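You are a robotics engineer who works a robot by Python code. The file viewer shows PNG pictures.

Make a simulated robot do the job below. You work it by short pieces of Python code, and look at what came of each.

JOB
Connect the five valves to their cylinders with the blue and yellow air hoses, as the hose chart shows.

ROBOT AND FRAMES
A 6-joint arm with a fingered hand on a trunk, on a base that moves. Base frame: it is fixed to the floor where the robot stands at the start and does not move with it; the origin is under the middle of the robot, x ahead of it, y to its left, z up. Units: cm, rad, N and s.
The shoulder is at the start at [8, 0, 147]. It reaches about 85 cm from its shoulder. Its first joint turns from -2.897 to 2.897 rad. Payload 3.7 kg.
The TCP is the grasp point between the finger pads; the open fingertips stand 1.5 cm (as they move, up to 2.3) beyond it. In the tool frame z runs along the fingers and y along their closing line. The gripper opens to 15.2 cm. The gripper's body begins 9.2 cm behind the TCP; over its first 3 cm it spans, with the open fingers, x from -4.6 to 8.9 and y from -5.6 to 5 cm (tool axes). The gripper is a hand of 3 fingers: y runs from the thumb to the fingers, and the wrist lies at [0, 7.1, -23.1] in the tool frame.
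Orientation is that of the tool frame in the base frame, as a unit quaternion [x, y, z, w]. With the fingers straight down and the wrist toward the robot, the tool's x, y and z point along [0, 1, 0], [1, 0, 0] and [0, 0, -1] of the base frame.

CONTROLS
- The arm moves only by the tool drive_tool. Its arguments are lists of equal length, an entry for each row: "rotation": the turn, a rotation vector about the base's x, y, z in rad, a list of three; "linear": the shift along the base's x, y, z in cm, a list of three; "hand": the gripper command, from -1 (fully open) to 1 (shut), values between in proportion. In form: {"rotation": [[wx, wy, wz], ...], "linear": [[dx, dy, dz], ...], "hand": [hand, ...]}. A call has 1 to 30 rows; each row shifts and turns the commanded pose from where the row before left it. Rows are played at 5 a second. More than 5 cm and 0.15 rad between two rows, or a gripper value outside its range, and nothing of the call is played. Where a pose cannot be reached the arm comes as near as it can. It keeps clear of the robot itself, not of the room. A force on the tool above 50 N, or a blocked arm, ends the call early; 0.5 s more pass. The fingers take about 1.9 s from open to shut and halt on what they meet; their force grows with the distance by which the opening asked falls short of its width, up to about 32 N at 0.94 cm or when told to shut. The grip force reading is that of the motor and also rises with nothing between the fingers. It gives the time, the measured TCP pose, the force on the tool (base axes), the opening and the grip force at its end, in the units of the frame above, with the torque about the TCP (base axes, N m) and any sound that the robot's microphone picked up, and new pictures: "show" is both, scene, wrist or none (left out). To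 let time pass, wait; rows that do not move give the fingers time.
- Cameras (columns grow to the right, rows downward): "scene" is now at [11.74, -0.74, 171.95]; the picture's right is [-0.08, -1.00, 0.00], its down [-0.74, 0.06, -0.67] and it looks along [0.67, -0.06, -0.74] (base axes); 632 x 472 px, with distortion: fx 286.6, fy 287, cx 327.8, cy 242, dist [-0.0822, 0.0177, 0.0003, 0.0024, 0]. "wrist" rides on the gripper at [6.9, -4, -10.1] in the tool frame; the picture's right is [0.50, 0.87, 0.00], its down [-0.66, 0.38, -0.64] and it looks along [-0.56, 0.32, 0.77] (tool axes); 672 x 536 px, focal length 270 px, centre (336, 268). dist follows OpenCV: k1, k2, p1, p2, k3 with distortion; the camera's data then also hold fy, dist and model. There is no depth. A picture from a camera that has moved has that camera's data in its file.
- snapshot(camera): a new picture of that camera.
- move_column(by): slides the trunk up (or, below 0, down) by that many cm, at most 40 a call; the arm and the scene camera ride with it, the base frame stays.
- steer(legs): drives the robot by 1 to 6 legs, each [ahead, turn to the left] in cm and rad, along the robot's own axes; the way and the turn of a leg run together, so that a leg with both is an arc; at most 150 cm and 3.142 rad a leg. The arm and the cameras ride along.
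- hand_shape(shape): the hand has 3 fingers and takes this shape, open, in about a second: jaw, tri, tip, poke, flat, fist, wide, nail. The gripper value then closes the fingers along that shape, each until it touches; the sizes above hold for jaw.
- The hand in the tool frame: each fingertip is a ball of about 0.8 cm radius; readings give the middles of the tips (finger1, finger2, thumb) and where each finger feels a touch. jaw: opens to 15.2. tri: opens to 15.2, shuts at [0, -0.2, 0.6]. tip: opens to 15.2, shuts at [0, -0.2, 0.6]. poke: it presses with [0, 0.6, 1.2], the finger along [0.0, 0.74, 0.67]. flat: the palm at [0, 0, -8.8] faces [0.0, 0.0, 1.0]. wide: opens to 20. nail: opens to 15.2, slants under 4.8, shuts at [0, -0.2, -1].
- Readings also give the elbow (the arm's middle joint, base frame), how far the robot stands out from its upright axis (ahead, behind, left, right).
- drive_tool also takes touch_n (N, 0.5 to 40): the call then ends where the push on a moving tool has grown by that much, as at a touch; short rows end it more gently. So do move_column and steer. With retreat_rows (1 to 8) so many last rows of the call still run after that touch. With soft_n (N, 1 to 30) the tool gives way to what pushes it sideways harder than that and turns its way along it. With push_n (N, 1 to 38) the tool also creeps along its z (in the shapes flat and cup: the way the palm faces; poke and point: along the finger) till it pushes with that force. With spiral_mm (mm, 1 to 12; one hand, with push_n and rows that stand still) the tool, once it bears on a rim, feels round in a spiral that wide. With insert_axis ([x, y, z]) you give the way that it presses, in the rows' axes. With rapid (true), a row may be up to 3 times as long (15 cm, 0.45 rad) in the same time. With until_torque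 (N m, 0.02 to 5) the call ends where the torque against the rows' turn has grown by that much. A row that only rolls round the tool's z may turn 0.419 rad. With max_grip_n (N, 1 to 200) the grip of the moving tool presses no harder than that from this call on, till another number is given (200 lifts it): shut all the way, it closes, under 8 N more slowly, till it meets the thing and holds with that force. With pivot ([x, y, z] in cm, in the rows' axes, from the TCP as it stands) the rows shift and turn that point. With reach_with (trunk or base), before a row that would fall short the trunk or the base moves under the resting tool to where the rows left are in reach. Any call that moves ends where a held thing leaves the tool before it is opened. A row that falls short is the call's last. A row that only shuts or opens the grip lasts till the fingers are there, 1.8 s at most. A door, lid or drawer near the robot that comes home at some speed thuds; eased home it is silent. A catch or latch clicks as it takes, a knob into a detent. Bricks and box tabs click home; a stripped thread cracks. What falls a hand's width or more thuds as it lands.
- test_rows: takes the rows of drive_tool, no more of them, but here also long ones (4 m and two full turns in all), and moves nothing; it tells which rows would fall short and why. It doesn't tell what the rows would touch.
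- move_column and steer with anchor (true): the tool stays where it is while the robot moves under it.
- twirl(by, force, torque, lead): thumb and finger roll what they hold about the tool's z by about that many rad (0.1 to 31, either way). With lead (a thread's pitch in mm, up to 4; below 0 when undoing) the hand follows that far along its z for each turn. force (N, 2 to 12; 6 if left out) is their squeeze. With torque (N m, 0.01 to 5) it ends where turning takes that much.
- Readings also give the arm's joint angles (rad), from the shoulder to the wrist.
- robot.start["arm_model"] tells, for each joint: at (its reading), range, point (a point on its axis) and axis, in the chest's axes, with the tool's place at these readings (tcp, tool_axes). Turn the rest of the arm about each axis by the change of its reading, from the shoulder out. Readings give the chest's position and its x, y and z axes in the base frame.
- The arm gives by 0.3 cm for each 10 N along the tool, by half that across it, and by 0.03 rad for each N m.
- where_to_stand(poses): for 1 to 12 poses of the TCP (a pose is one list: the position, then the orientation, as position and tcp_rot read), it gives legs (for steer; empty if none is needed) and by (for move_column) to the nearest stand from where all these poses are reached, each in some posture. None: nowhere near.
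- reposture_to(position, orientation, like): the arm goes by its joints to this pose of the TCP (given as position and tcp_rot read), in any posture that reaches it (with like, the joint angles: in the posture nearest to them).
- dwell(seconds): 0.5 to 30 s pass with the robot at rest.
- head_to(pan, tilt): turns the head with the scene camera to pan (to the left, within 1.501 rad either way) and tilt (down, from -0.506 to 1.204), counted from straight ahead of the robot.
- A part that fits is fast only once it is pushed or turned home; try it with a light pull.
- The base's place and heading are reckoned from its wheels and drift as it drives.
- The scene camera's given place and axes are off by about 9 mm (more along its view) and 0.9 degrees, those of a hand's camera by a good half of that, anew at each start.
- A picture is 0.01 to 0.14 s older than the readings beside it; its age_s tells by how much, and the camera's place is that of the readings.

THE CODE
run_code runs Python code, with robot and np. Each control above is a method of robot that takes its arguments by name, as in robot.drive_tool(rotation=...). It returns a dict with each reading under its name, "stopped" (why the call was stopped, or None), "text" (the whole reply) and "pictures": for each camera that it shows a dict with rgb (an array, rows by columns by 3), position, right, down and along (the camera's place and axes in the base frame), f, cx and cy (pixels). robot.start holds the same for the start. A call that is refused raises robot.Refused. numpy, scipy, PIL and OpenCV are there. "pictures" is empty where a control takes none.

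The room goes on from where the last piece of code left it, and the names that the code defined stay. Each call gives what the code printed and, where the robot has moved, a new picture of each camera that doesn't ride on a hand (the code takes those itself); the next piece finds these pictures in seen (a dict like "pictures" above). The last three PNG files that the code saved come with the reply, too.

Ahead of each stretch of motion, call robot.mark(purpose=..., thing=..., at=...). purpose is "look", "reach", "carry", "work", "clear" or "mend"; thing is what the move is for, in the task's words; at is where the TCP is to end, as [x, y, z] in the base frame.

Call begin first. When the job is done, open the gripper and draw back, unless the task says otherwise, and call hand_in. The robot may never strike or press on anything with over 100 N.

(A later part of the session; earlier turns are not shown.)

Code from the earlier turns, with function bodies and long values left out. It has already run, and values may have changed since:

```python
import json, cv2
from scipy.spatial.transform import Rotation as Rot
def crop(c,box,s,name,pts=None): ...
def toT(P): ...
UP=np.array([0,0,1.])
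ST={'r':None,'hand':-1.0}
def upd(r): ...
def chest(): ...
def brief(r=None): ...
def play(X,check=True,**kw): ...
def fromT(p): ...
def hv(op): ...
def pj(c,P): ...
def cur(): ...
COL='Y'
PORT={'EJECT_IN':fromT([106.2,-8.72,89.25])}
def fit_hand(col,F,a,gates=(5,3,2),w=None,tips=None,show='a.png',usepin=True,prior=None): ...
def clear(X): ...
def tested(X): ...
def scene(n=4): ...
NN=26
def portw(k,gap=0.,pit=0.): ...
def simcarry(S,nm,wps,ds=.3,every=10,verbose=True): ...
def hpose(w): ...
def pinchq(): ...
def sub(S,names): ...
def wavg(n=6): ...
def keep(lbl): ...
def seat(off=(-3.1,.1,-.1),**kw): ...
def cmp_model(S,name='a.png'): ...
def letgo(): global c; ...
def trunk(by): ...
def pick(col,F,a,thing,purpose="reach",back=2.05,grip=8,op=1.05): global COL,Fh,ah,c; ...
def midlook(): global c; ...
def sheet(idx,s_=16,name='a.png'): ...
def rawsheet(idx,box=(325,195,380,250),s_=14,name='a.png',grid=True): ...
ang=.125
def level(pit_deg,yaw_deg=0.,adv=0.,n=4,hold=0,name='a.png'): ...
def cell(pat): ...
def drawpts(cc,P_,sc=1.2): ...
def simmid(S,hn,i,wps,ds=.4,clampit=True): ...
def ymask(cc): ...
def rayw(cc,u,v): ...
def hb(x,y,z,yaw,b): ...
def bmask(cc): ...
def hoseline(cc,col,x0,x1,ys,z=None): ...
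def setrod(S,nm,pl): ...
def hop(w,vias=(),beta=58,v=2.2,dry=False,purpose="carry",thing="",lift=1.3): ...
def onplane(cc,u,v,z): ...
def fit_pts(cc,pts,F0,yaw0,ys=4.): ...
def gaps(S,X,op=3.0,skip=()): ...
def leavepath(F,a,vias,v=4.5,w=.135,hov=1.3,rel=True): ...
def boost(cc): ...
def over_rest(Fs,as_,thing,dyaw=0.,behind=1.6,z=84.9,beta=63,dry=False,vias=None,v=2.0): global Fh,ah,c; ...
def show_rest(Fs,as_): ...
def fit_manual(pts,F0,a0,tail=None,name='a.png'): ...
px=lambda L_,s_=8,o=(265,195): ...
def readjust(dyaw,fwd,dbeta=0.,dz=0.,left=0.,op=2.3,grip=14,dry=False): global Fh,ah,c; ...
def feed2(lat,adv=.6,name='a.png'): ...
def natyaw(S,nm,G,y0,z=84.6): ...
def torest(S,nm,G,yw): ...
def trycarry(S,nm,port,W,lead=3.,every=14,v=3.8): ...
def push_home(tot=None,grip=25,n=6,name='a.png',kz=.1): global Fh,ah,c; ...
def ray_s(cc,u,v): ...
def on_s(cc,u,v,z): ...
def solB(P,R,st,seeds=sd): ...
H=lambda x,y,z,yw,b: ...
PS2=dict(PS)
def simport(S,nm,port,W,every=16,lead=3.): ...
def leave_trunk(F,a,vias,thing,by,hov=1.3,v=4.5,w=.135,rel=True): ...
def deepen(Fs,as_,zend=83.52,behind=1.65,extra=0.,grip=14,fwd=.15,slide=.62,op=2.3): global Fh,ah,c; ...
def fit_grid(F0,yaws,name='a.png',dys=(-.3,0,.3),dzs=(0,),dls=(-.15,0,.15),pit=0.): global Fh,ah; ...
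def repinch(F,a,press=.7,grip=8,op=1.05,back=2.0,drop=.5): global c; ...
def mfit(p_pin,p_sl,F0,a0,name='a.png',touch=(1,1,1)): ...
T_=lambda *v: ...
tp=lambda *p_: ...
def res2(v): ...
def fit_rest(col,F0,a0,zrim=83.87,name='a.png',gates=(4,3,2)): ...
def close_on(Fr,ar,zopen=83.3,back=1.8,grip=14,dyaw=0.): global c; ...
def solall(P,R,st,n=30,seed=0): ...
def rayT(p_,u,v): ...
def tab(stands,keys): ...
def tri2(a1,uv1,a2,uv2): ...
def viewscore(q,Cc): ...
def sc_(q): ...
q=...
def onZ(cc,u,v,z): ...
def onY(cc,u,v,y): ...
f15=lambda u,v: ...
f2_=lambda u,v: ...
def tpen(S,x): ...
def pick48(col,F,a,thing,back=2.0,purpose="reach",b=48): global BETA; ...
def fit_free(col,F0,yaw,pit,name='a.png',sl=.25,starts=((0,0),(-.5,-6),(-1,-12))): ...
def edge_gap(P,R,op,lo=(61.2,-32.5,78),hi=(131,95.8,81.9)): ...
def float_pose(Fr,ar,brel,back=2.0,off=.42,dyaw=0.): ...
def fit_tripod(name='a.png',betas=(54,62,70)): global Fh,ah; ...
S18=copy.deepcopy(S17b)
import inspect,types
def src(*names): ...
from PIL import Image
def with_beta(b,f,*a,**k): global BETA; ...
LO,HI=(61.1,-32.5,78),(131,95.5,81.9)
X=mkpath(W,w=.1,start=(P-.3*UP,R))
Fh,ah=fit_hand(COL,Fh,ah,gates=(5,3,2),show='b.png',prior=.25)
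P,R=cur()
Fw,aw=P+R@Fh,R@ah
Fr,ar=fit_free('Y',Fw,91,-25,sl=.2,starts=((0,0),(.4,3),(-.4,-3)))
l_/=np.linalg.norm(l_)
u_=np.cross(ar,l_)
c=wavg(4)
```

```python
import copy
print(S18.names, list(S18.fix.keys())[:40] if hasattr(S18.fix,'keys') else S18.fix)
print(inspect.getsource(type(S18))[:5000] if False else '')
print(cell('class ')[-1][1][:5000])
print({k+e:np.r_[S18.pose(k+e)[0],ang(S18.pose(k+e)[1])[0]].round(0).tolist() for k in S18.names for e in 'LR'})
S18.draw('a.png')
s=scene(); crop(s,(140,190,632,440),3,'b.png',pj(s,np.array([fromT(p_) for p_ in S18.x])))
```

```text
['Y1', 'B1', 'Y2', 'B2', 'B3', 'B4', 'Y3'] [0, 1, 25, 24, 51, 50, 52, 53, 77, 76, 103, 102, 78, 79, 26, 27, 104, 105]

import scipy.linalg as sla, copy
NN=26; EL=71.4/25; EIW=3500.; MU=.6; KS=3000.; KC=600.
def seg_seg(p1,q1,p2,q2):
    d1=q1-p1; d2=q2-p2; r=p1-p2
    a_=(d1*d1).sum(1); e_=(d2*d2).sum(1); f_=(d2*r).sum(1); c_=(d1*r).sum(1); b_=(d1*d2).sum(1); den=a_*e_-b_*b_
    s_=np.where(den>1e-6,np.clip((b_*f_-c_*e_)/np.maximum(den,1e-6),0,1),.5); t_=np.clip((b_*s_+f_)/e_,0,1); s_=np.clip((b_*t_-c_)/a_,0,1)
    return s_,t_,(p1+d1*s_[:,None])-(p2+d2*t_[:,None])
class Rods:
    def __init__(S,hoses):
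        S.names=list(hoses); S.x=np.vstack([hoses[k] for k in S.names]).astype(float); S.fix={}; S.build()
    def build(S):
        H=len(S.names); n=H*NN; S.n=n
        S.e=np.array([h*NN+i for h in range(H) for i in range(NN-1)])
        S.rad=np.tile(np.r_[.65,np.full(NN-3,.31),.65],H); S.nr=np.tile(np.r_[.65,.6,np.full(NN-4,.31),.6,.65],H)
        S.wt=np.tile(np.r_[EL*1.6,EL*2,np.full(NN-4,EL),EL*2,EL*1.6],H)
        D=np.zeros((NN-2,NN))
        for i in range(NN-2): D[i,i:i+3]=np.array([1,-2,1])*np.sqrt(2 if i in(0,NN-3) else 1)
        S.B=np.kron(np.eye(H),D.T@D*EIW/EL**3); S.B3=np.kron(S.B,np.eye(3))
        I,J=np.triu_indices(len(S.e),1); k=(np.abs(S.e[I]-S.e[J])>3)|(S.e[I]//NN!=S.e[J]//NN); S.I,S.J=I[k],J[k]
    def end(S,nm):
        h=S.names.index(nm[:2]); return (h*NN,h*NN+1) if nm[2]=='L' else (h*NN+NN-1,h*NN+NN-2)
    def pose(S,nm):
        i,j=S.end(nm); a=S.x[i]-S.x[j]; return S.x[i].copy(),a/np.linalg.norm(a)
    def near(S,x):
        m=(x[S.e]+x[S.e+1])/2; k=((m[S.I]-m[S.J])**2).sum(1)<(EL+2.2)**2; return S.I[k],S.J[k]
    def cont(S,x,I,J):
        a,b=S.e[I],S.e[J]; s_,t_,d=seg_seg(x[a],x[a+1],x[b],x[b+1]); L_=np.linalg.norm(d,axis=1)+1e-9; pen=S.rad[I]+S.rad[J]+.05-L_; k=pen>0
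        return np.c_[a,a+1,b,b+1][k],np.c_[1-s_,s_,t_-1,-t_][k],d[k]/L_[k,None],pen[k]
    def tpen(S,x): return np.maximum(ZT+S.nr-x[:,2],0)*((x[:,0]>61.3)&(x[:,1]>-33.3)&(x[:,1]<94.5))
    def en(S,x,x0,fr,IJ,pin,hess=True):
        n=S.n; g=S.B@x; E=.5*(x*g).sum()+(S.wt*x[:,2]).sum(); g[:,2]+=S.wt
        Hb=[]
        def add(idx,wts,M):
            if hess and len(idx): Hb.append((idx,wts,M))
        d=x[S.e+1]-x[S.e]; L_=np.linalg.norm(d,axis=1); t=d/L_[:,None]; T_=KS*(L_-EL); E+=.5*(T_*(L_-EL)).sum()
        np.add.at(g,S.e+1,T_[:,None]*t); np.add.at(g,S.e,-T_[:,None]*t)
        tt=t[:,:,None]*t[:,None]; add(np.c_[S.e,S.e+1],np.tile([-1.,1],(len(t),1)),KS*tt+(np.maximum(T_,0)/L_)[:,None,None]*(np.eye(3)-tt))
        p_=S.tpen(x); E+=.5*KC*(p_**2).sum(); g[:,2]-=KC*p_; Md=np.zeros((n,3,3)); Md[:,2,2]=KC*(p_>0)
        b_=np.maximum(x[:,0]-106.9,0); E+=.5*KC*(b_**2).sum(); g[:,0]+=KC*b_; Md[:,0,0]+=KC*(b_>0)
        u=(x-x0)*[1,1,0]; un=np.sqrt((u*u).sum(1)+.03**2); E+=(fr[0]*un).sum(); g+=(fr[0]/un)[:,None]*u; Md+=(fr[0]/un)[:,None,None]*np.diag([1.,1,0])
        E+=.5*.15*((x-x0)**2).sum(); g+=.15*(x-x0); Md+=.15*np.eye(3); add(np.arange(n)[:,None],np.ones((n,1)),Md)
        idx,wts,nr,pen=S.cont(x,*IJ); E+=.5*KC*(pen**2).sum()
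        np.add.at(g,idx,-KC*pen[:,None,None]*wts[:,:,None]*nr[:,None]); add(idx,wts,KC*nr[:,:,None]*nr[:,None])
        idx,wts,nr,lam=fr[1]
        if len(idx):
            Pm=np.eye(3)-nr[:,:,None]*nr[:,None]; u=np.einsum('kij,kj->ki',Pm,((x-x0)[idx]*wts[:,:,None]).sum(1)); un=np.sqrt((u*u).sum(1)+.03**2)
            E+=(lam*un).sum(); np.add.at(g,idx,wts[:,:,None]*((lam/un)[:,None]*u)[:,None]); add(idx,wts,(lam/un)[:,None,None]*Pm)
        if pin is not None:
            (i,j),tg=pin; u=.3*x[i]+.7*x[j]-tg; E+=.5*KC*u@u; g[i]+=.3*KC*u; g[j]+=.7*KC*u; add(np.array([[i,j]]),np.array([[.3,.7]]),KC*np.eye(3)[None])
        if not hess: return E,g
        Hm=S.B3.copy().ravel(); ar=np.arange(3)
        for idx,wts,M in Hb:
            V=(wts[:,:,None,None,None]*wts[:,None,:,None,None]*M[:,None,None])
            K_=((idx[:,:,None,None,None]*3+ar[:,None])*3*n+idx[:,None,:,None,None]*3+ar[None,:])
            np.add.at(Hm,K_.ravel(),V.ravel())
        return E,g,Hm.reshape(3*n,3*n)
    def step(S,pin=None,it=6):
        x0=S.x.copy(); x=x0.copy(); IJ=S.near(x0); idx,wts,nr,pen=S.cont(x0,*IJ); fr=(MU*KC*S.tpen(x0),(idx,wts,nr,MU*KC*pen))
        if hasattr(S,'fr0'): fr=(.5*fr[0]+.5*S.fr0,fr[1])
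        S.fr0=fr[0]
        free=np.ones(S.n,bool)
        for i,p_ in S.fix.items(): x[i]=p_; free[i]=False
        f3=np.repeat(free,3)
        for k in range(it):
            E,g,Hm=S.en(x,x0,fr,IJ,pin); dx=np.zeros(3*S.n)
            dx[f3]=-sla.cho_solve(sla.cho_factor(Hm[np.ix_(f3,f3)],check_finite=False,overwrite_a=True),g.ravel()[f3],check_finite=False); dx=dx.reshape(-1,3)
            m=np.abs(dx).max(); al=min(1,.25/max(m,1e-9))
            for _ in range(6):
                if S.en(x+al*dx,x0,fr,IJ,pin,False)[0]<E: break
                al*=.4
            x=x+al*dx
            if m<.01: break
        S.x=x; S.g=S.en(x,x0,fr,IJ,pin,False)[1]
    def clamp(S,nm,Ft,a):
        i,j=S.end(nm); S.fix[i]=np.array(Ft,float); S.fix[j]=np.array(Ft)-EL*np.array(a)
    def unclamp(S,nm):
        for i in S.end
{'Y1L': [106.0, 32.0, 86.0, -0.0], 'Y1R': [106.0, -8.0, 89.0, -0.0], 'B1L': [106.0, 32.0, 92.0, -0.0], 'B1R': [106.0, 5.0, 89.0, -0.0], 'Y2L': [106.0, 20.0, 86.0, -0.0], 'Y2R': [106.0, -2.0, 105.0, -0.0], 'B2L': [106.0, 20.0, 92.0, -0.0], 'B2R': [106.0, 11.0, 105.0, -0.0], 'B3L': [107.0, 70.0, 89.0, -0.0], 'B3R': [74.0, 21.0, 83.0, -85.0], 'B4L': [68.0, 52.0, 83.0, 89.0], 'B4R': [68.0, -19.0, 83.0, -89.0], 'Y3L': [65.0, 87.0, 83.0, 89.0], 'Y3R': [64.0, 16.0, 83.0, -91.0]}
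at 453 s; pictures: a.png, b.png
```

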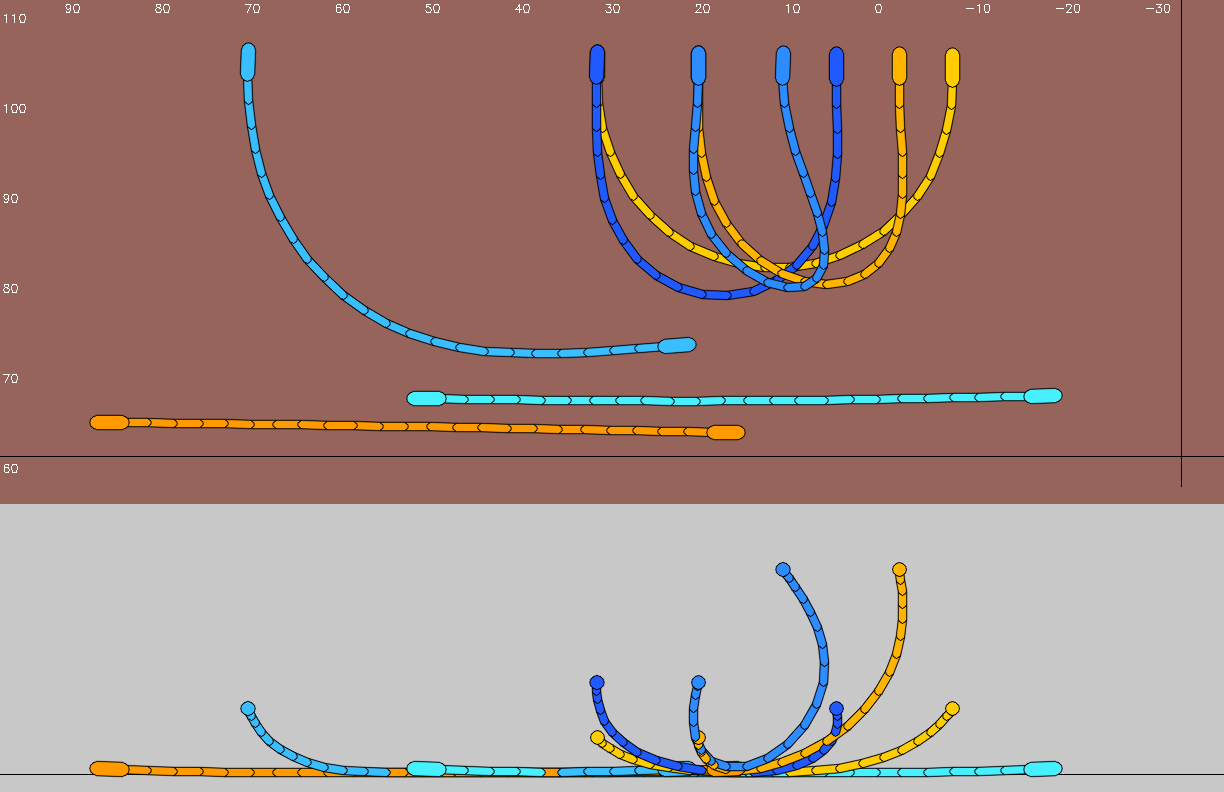

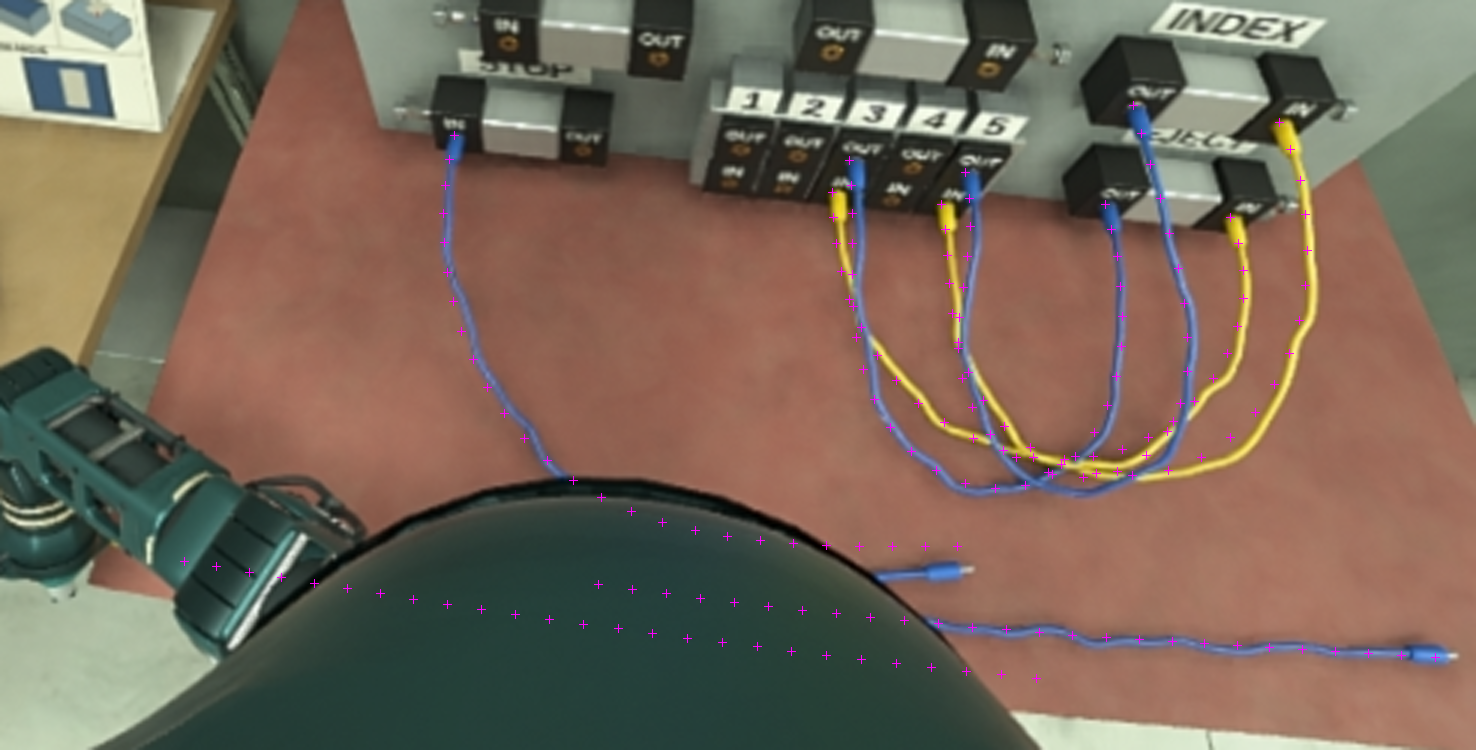

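```python
S19=copy.deepcopy(S18)
h=S19.names.index('B3'); idx=np.arange(h*NN+14,h*NN+NN); S19.x[idx,0]-=np.linspace(0,2.0,len(idx))
o=simcarry(S19,'Y3L',[(64.7,86,84,90,0),(64.7,96.5,84.1,90,0),(64.8,100.7,82.9,90,-7),(64.9,101.4,80.3,89,-35)],verbose=False)
print(S19.pose('Y3R'))
cands={'A':[(65.5,101.5,84,86,-15),(76,99,89,68,0),(90,90,93,45,0),(98,76,95,22,0),(98.5,63,93.5,5,0)],
       'B':[(65.5,101.5,84,86,-15),(80,100,89,68,0),(96,92,94,45,0),(100,76,97,15,0),(99,62,94,0,0)]}
res={}
for k,W in cands.items():
    res[k]=simport(S19,'Y3L','STOP_OUT',W,every=22)
    res[k][0].draw(k.lower()+'.png',res[k][1][:,:3])
```

```text
(array([64.23, 32.39, 82.55]), array([-0.01, -1.  ,  0.03]))
   x    y    z  yaw pit | axial left up  Mnose Myaw gap_mm
[[  65  101   81   89  -34    3    0  -40  358    6   96]
 [  68  101   85   82  -11   30    2  -24  223  -11   80]
 [  74  100   88   72   -3   -7    1  -35  239   -4   77]
 [  79   97   90   62    0   18    4  -29  242  -42   80]
 [  85   93   92   54    0    5    5  -34  267  -47   83]
 [  90   90   93   45    0   -3    3  -37  289  -27   85]
 [  93   84   94   35    0   19    8  -30  288 -103   89]
 [  97   78   95   26    0   13    9  -32  299 -113   74]
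 [  98   72   95   17    0   23   10  -28  286 -169   48]
 [  98   66   94    9    0   25   12  -27  271 -221   50]
 [  99   60   91    2    1   21   13  -28  247 -229   61]
 [ 103   58   89    0    0   -2   11  -34  235 -144   72]]
gap at home [np.float64(6.1), np.float64(5.0)]
{'B3R': [69.0, 21.0, 83.0, -97.0], 'B4L': [68.0, 52.0, 83.0, 90.0], 'B4R': [68.0, -19.0, 83.0, -89.0], 'Y3R': [62.0, 30.0, 83.0, -78.0]}
   x    y    z  yaw pit | axial left up  Mnose Myaw gap_mm
[[  65  101   81   89  -34    3    0  -40  358    6   96]
 [  68  101   85   83  -12   10    1  -31  245   -8   80]
 [  74  101   87   75   -6  -21    1  -40  254  -12   78]
 [  81  100   89   67    0  -19    1  -38  236   -9   75]
 [  86   97   91   59    0  -13    2  -39  264  -24   80]
 [  92   94   93   51    0  -18    1  -42  290   -9   83]
 [  96   90   94   42    0   15    4  -32  301  -37   90]
 [  98   84   95   30    0   32    9  -24  297 -137   94]
 [ 100   78   97   18    0   25   11  -26  302 -159   82]
 [ 100   71   96   10    0   31   14  -22  272 -238   59]
 [  99   65   95    3    0   33   14  -22  252 -287   60]
 [ 100   60   91    0    1   32   12  -25  242 -289   64]
 [ 103   58   89    0    0    4   13  -33  235 -191   72]]
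gap at home [np.float64(6.2), np.float64(5.2)]
{'B3R': [68.0, 21.0, 83.0, -97.0], 'B4L': [68.0, 52.0, 83.0, 90.0], 'B4R': [68.0, -19.0, 83.0, -89.0], 'Y3R': [62.0, 33.0, 83.0, -82.0]}
at 453 s; pictures: a.png, b.png
```

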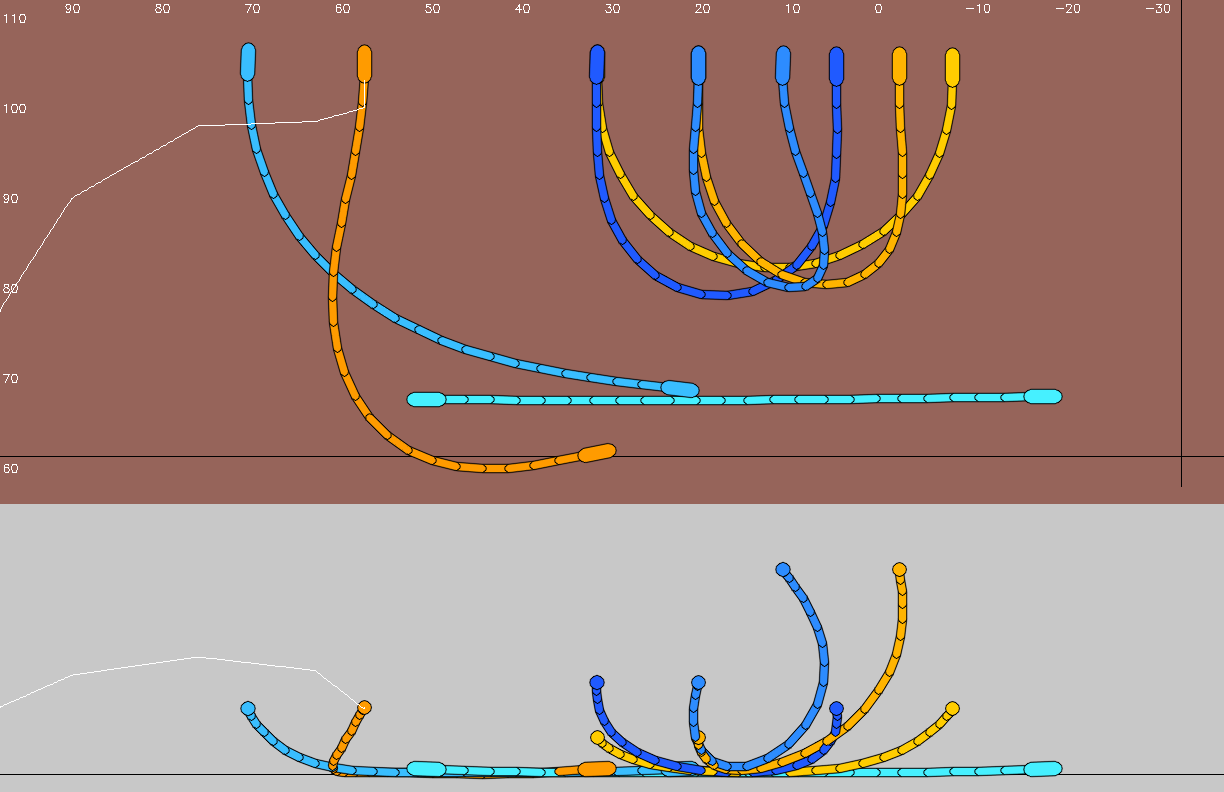

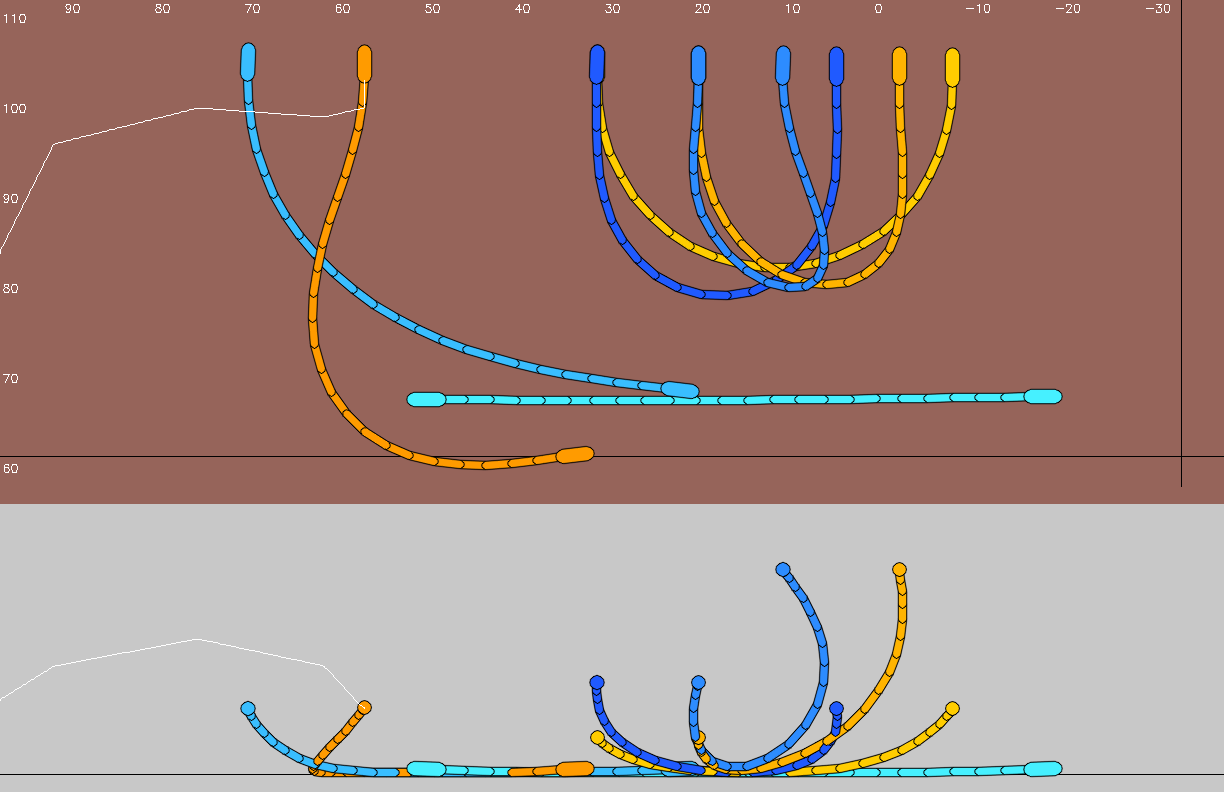

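```python
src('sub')
import time
S19s=sub(S19,['B1','B3','B4','Y3'])
def quick(S,nm,port,W,ds=.45):
    S_=copy.deepcopy(S); o=simcarry(S_,nm,W+[portw(port,3,1),portw(port,0,0),portw(port,-1.3,0)],ds=ds,verbose=False)
    h=S_.names.index(nm[:2]); xs=S_.x[h*NN:(h+1)*NN]
    return S_,o,xs
st=[(65.5,101.5,84,86,-15)]
cands={'C':st+[(80,100,92,75,0),(96,90,100,65,0),(98,70,104,60,0),(98,52,102,45,0),(98.5,54,94,10,0)],
 'D':st+[(80,100,95,70,5),(98,90,108,55,15),(99,70,116,45,20),(99,52,114,35,15),(98.5,52,100,15,0)],
 'E':st+[(80,100,90,75,0),(96,88,94,75,0),(97,70,96,75,0),(97,55,95,60,0),(98.5,56,92,15,0)],
 'F':st+[(72,92,88,78,0),(84,78,92,62,0),(93,66,93,45,0),(98,58,92,20,0)],
 'G':st+[(80,100,98,70,10),(98,90,115,55,30),(99,70,125,40,40),(99,55,125,25,40),(98.5,54,104,10,10)]}
ims=[]
for k,W in cands.items():
    t0=time.time(); S_,o,xs=quick(S19s,'Y3L','STOP_OUT',W); res[k]=(S_,o)
    print(k,'minx',xs[:,0].min().round(1),{e:np.r_[S_.pose(e)[0],ang(S_.pose(e)[1])[0]].round(1).tolist() for e in ('Y3R','B3R','B4L')},'maxload',np.abs(o[:,5:10]).max(0).round(0),'gap',o[:,10].min().round(0),round(time.time()-t0,1))
    S_.draw('t.png',o[:,:3]); ims.append(np.array(Image.open('t.png').convert('RGB'))[:500,:900])
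ims.append(ims[-1]*0)
Image.fromarray(np.vstack([np.hstack(ims[i:i+2]) for i in (0,2,4)])).save('a.png')
```

```text
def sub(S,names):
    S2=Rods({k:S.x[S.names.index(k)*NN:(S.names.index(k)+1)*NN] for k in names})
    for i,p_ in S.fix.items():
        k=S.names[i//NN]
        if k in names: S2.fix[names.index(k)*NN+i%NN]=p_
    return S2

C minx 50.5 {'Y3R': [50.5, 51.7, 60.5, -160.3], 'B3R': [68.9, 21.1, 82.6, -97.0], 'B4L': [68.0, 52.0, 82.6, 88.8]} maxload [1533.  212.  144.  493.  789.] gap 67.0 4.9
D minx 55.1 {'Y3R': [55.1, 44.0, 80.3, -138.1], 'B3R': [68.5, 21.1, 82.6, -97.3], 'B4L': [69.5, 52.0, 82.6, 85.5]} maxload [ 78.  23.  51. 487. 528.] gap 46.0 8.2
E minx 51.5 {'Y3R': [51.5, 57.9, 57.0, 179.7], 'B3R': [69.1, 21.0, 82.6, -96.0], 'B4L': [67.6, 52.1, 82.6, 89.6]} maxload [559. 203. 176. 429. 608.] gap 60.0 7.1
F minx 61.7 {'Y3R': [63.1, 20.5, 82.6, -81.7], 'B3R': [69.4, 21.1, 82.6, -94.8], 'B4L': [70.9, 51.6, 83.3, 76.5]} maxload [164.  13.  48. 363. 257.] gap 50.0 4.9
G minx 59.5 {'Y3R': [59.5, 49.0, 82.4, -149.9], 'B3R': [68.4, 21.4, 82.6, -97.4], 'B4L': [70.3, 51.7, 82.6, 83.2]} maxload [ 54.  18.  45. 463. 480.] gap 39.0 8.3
at 453 s; pictures: t.png, a.png
```

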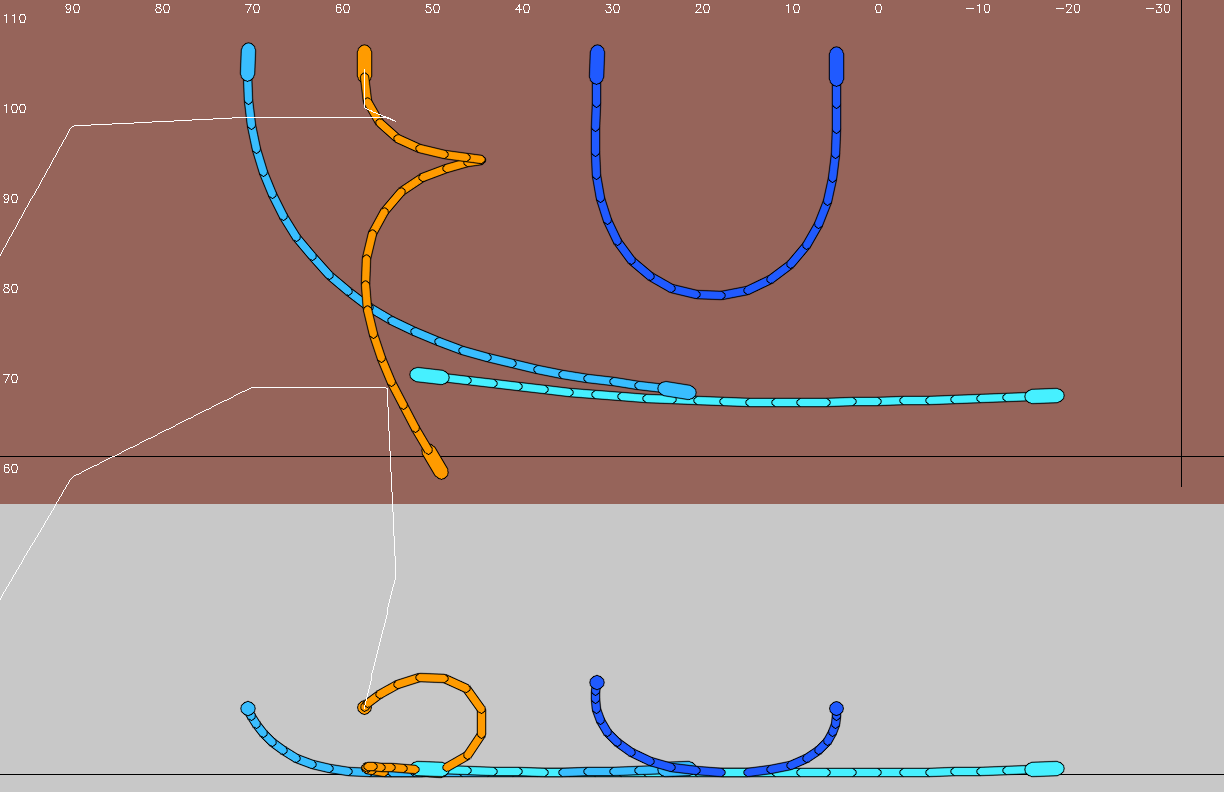

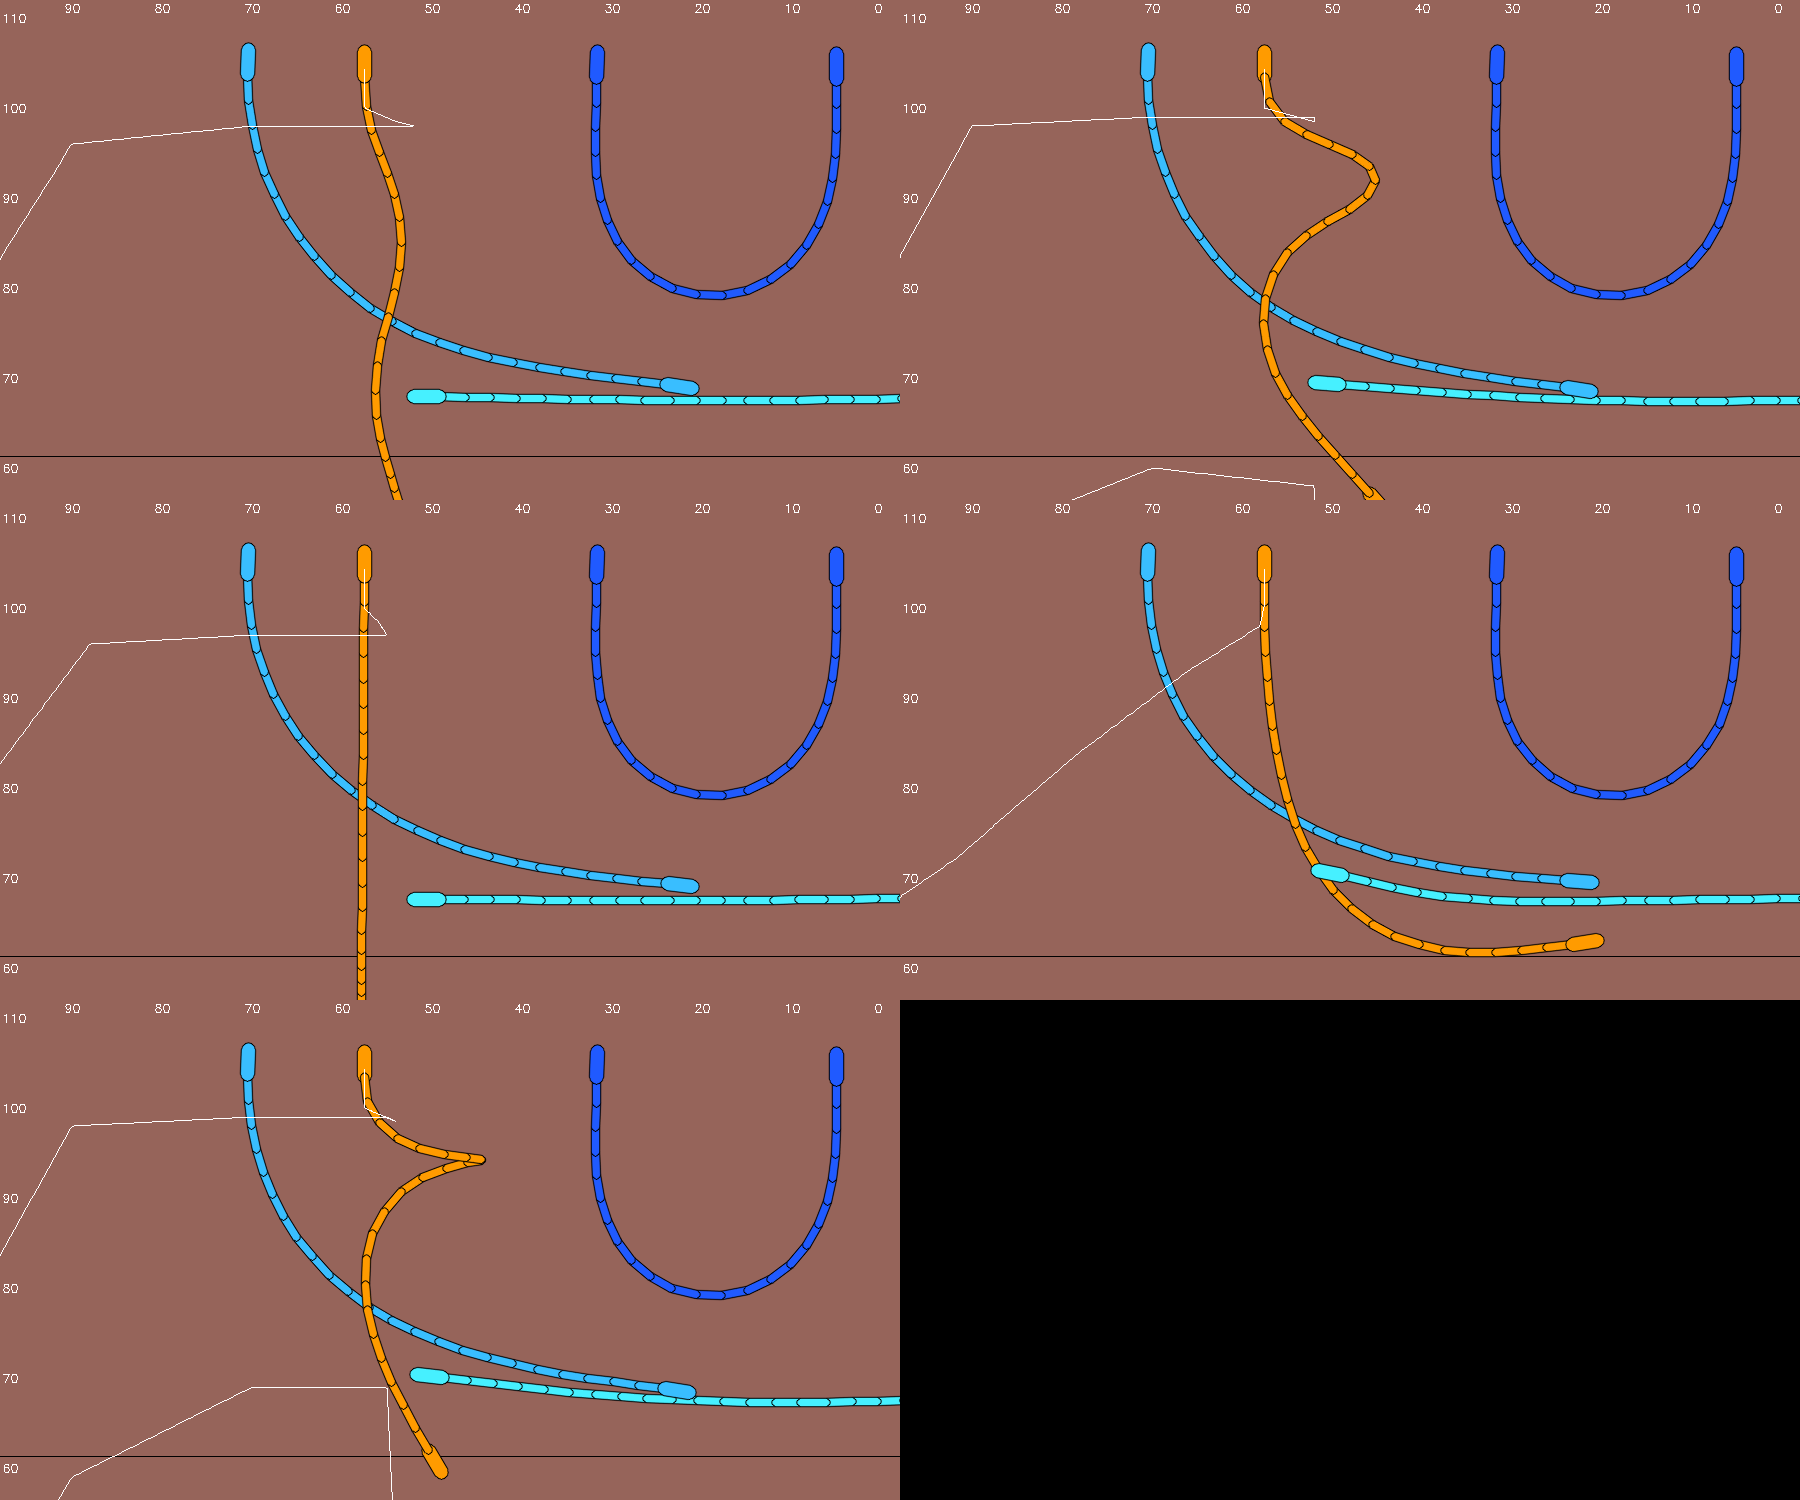

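```python
def multi(S,nm,port,cands,show=('Y3R','B3R','B4L'),box=(500,1100)):
    ims=[]
    for k,W in cands.items():
        t0=time.time(); S_,o,xs=quick(S,nm,port,W); res[k]=(S_,o)
        print(k,'minx',xs[:,0].min().round(1),{e:np.r_[S_.pose(e)[0],ang(S_.pose(e)[1])[0]].round(1).tolist() for e in show},'maxload',np.abs(o[:,5:10]).max(0).round(0),'gap',o[:,10].min().round(0),round(time.time()-t0,1))
        S_.draw('/tmp/t.png',o[:,:3]); im=np.array(Image.open('/tmp/t.png').convert('RGB'))[:box[0],:box[1]].copy(); cv2.putText(im,k,(30,60),0,1.2,(255,255,255),2); ims.append(im)
    if len(ims)%2: ims.append(ims[-1]*0)
    Image.fromarray(np.vstack([np.hstack(ims[i:i+2]) for i in range(0,len(ims),2)])).resize((1540,int(box[0]*len(ims)/2*1540/2/box[1]))).save('a.png')
st=[(65.2,101.3,83.5,88,-15)]
cands={'H':st+[(66,92,85.5,87,0),(69,78,86.5,82,0),(76,68,90,66,0),(88,62,94,42,0),(97,58,93,20,0)],
 'I':st+[(66,92,85.5,87,0),(68,72,86,85,0),(74,62,92,66,5),(87,58,98,42,5),(97,57,95,20,0)],
 'J':st+[(68,92,85.5,84,0),(75,78,86.5,74,0),(84,66,90,60,0),(92,59,92,42,0),(98,57,91.5,20,0)],
 'K':st+[(66,92,85.5,87,0),(67,70,86,87,0),(72,56,92,66,5),(86,52,99,42,5),(97,54,95,20,0)],
 'L':st+[(70,92,86,82,0),(80,80,88,70,0),(90,66,91,58,0),(96,56,92,45,0),(98.5,55.5,91,20,0)],
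 'M':st+[(66,92,85.5,87,0),(69,76,86.5,82,0),(78,64,100,66,15),(90,56,104,45,15),(98,55,97,20,5)]}
multi(S19s,'Y3L','STOP_OUT',cands)
```

```text
H minx 63.1 {'Y3R': [63.1, 9.0, 82.5, -99.7], 'B3R': [69.3, 21.1, 82.6, -95.7], 'B4L': [67.8, 52.1, 82.6, 92.5]} maxload [ 57.  22.  40. 355. 254.] gap 67.0 6.0
I minx 62.8 {'Y3R': [62.8, 6.9, 82.5, -106.1], 'B3R': [69.3, 21.1, 82.6, -96.7], 'B4L': [67.6, 52.2, 82.6, 91.7]} maxload [137.  66.  84. 424. 339.] gap 67.0 5.5
J minx 55.2 {'Y3R': [55.2, 16.3, 76.9, -119.1], 'B3R': [69.3, 21.0, 82.6, -96.8], 'B4L': [74.0, 51.3, 83.1, 75.3]} maxload [642.  85.  88. 355. 305.] gap 48.0 4.1
K minx 63.1 {'Y3R': [63.1, 6.4, 82.5, -106.5], 'B3R': [70.2, 21.2, 82.6, -92.1], 'B4L': [67.5, 52.2, 82.6, 91.0]} maxload [171.  65.  86. 453. 392.] gap 67.0 7.0
L minx 58.4 {'Y3R': [58.4, 17.9, 79.4, -105.0], 'B3R': [69.4, 21.0, 82.6, -94.8], 'B4L': [73.1, 51.1, 83.7, 71.0]} maxload [293.  21.  58. 355. 378.] gap 37.0 5.9
M minx 61.9 {'Y3R': [61.9, 8.8, 82.5, -104.1], 'B3R': [69.0, 21.0, 82.6, -97.1], 'B4L': [67.6, 52.1, 82.6, 92.8]} maxload [ 52.  75.  65. 403. 298.] gap 67.0 6.5
at 453 s; pictures: t.png, a.png
```

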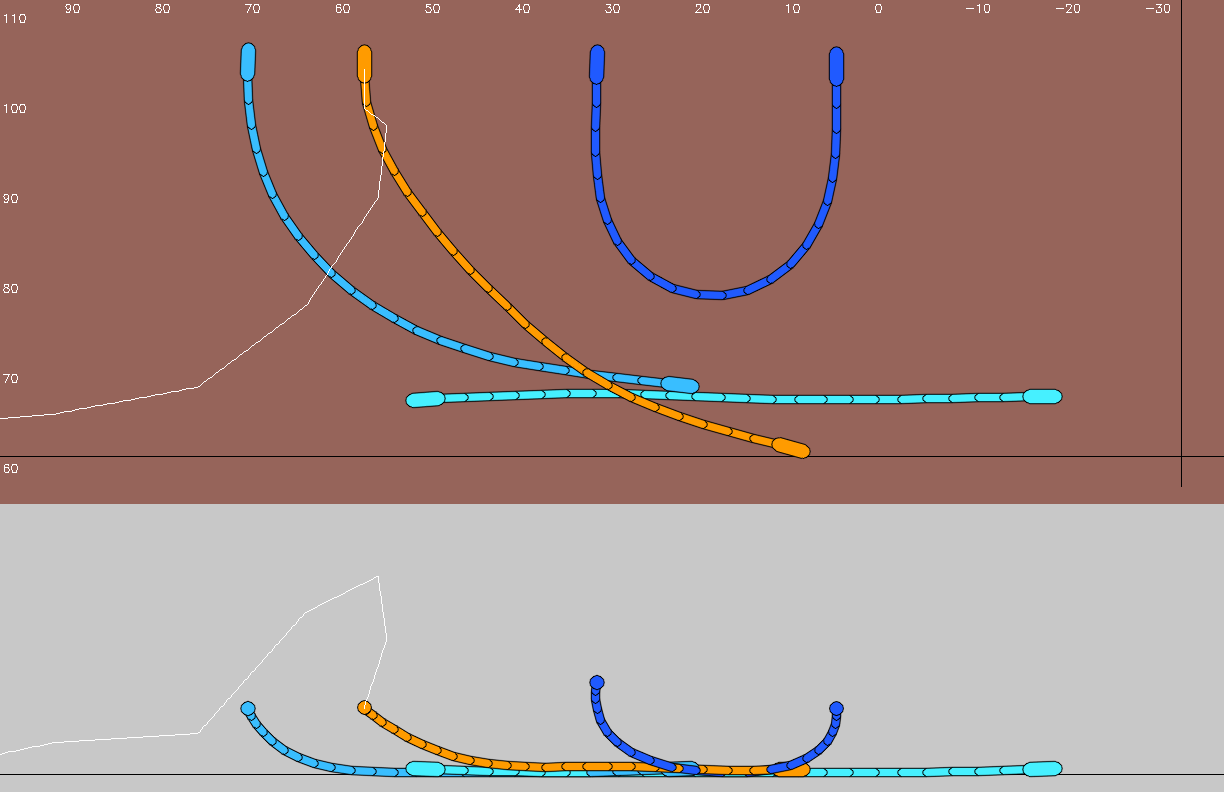

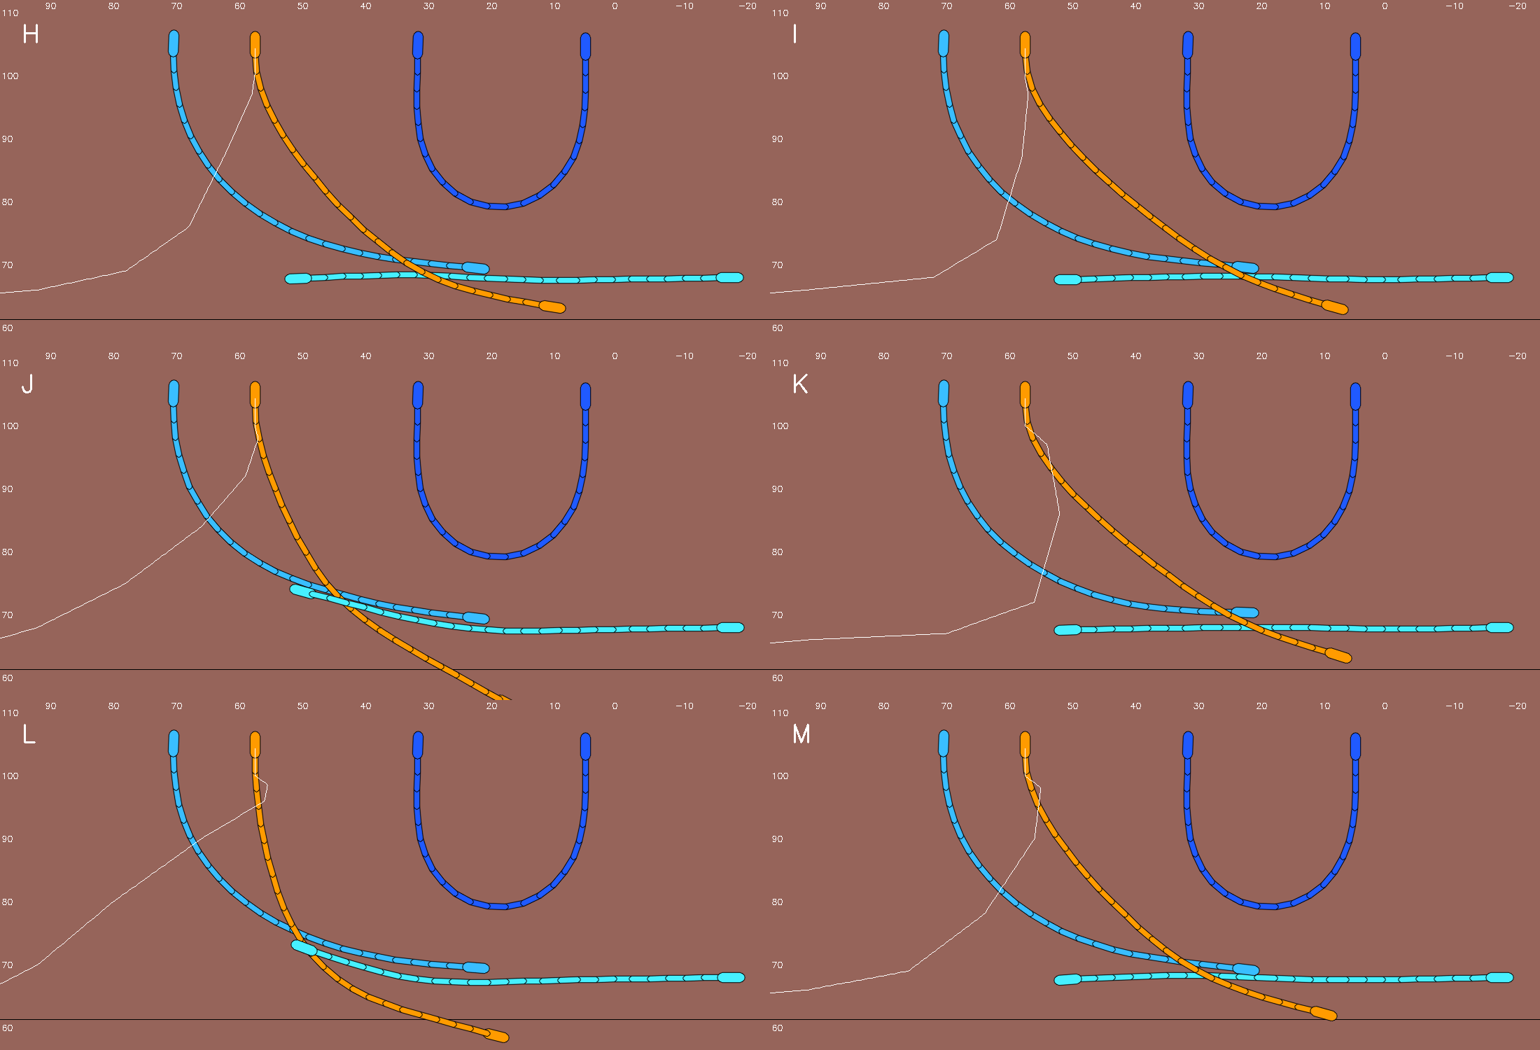

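```python
for pit in (0,-10,-20):
    print('pitch',pit)
    for w in [(66,92,85.5,87),(69,78,86.5,82),(76,68,90,66),(88,62,94,42)]:
        print(w,[None if (q:=solB(*hpose((*w,pit)),(47.1,53.9,h))) is None else q[[1,2,4]].round(2).tolist() for h in (138.9,142,145)],clear([np.r_[hpose((*w,pit))[0],Rot.from_matrix(hpose((*w,pit))[1]).as_quat(),hv(1.4)]]).round(1))
print([None if (q:=solB(*hpose(portw('STOP_OUT',-1.3)),(47.1,53.9,h))) is None else q.round(2).tolist() for h in (138.9,142,145,147.5)])
```

```text
pitch 0
(66, 92, 85.5, 87) [[-0.12, 1.54, -1.45], [-0.08, 1.38, -1.39], [-0.04, 1.21, -1.32]] [[28.3  1.8]]
(69, 78, 86.5, 82) [[-0.3, 1.73, -1.89], [-0.27, 1.59, -1.81], [-0.23, 1.43, -1.73]] [[27.1  2.8]]
(76, 68, 90, 66) [None, None, [-0.22, 1.57, -2.0]] [[26.   6.3]]
(88, 62, 94, 42) [None, [-0.13, 1.76, -1.94], [-0.11, 1.63, -1.87]] [[16.2 10.3]]
pitch -10
(66, 92, 85.5, 87) [[-0.08, 1.63, -1.56], [-0.06, 1.49, -1.48], [-0.03, 1.34, -1.4]] [[28.2  1.9]]
(69, 78, 86.5, 82) [[-0.29, 1.86, -1.92], [-0.27, 1.72, -1.84], [-0.25, 1.58, -1.76]] [[26.8  2.9]]
(76, 68, 90, 66) [None, None, None] [[25.   6.4]]
(88, 62, 94, 42) [None, None, [-0.1, 1.74, -1.94]] [[16.3 10.4]]
pitch -20
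(66, 92, 85.5, 87) [[-0.02, 1.68, -1.69], [-0.01, 1.55, -1.6], [0.01, 1.41, -1.52]] [[28.   1.9]]
(69, 78, 86.5, 82) [[-0.26, 1.94, -1.99], [-0.25, 1.81, -1.9], [-0.23, 1.68, -1.81]] [[26.4  2.9]]
(76, 68, 90, 66) [None, None, None] [[23.9  6.4]]
(88, 62, 94, 42) [None, None, None] [[16.2 10.4]]
[[0.13, -0.0, 1.57, 0.86, -1.06, 0.27], [0.13, 0.02, 1.43, 0.92, -0.98, 0.15], [0.13, 0.05, 1.27, 0.99, -0.91, 0.03], [0.13, 0.08, 1.12, 1.08, -0.85, -0.1]]
at 453 s; pictures: none, as the robot has not moved
```

```python
def okq(w,st):
    q=solB(*hpose(w),st); return q is not None and q[4]>-1.95 and q[1]>-.31
for h in (138.9,145):
    print('trunk',h)
    for (x,y,z) in [(67,85,86),(68,78,86.5),(70,74,88),(72,70,90),(76,68,90),(76,68,96),(82,65,93),(88,62,94)]:
        print((x,y,z),{p:[yw for yw in range(10,100,8) if okq((x,y,z,yw,p),(47.1,53.9,h))] for p in (0,10)})
```

```text
trunk 138.9
(67, 85, 86) {0: [10, 18, 82, 90, 98], 10: [10, 18, 82, 90, 98]}
(68, 78, 86.5) {0: [], 10: [82]}
(70, 74, 88) {0: [], 10: []}
(72, 70, 90) {0: [], 10: []}
(76, 68, 90) {0: [], 10: []}
(76, 68, 96) {0: [], 10: []}
(82, 65, 93) {0: [], 10: []}
(88, 62, 94) {0: [26, 34], 10: [34, 42]}
trunk 145
(67, 85, 86) {0: [10, 18, 26, 74, 82, 90, 98], 10: [66, 74, 82, 90, 98]}
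(68, 78, 86.5) {0: [82, 90, 98], 10: [74, 82, 90, 98]}
(70, 74, 88) {0: [74, 82], 10: [74, 82]}
(72, 70, 90) {0: [], 10: []}
(76, 68, 90) {0: [58], 10: [58]}
(76, 68, 96) {0: [], 10: []}
(82, 65, 93) {0: [42, 50], 10: [42, 50]}
(88, 62, 94) {0: [26, 34, 42], 10: [26, 34, 42, 50]}
at 453 s; pictures: none, as the robot has not moved
```

```python
WH=[(66,92,85.5,87,0),(69,78,86.5,82,0),(76,68,90,66,0),(88,62,94,42,0),(97,58,93,20,0)]
PS2=dict(PS2)
PS2['now']=cur()
for i,w in enumerate(WH): PS2['h%d'%i]=hpose(w)
PS2['SO']=hpose(portw('STOP_OUT',-1.3)); PS2['2IN']=hpose(portw('2IN',-1.3)) if '2IN' in PORT else None
print(list(PORT))
print(ST['r']['robot x, y, heading'],toT(chest()[0]),ang(toT(chest()[1][:,0])))
keys=['now']+['h%d'%i for i in range(5)]+['SO']
tab([(47.1,53.9,138.9),(40,53.9,138.9),(37,53.9,138.9),(37,53.9,135),(34,53.9,138.9),(34,53.9,133)],keys)
```

```text
['EJECT_IN', 'LIFT_IN', 'LIFT_OUT', 'STOP_IN', 'STOP_OUT', 'CLAMP_OUT', 'CLAMP_IN', 'INDEX_OUT', 'INDEX_IN', 'EJECT_OUT', '1OUT', '2OUT', '3OUT', '4OUT', '5OUT', '1IN', '2IN', '3IN', '4IN', '5IN']
[58.14, 41.75, -0.232] [ 47.19  54.19 138.89] [-0.22  0.  ]
now        0.46/1.0/-1.6| 0.62/0.7/-1.6| 0.78/0.3/-1.5| 0.63/0.8/-1.7|      --      | 0.70/0.8/-1.8
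h0        -0.12/1.5/-1.5| 0.04/1.4/-1.6| 0.12/1.3/-1.6| 0.09/1.5/-1.7| 0.21/1.2/-1.6| 0.16/1.4/-1.8
h1        -0.30/1.7/-1.9|-0.10/1.6/-1.9|-0.01/1.5/-1.9|      --      | 0.08/1.4/-1.9|      --      
h2              --      |      --      |      --      |      --      |      --      |      --      
h3              --      | 0.07/1.7/-1.9| 0.15/1.6/-1.9| 0.16/1.7/-2.0| 0.24/1.4/-1.8| 0.25/1.6/-2.0
h4        -0.07/1.8/-1.6| 0.13/1.5/-1.5| 0.22/1.4/-1.5| 0.22/1.6/-1.6| 0.31/1.3/-1.5| 0.32/1.5/-1.6
SO        -0.00/1.6/-1.1| 0.22/1.3/-1.0| 0.32/1.1/-1.0| 0.30/1.3/-1.1| 0.43/1.0/-0.9| 0.39/1.3/-1.1
at 453 s; pictures: none, as the robot has not moved
```

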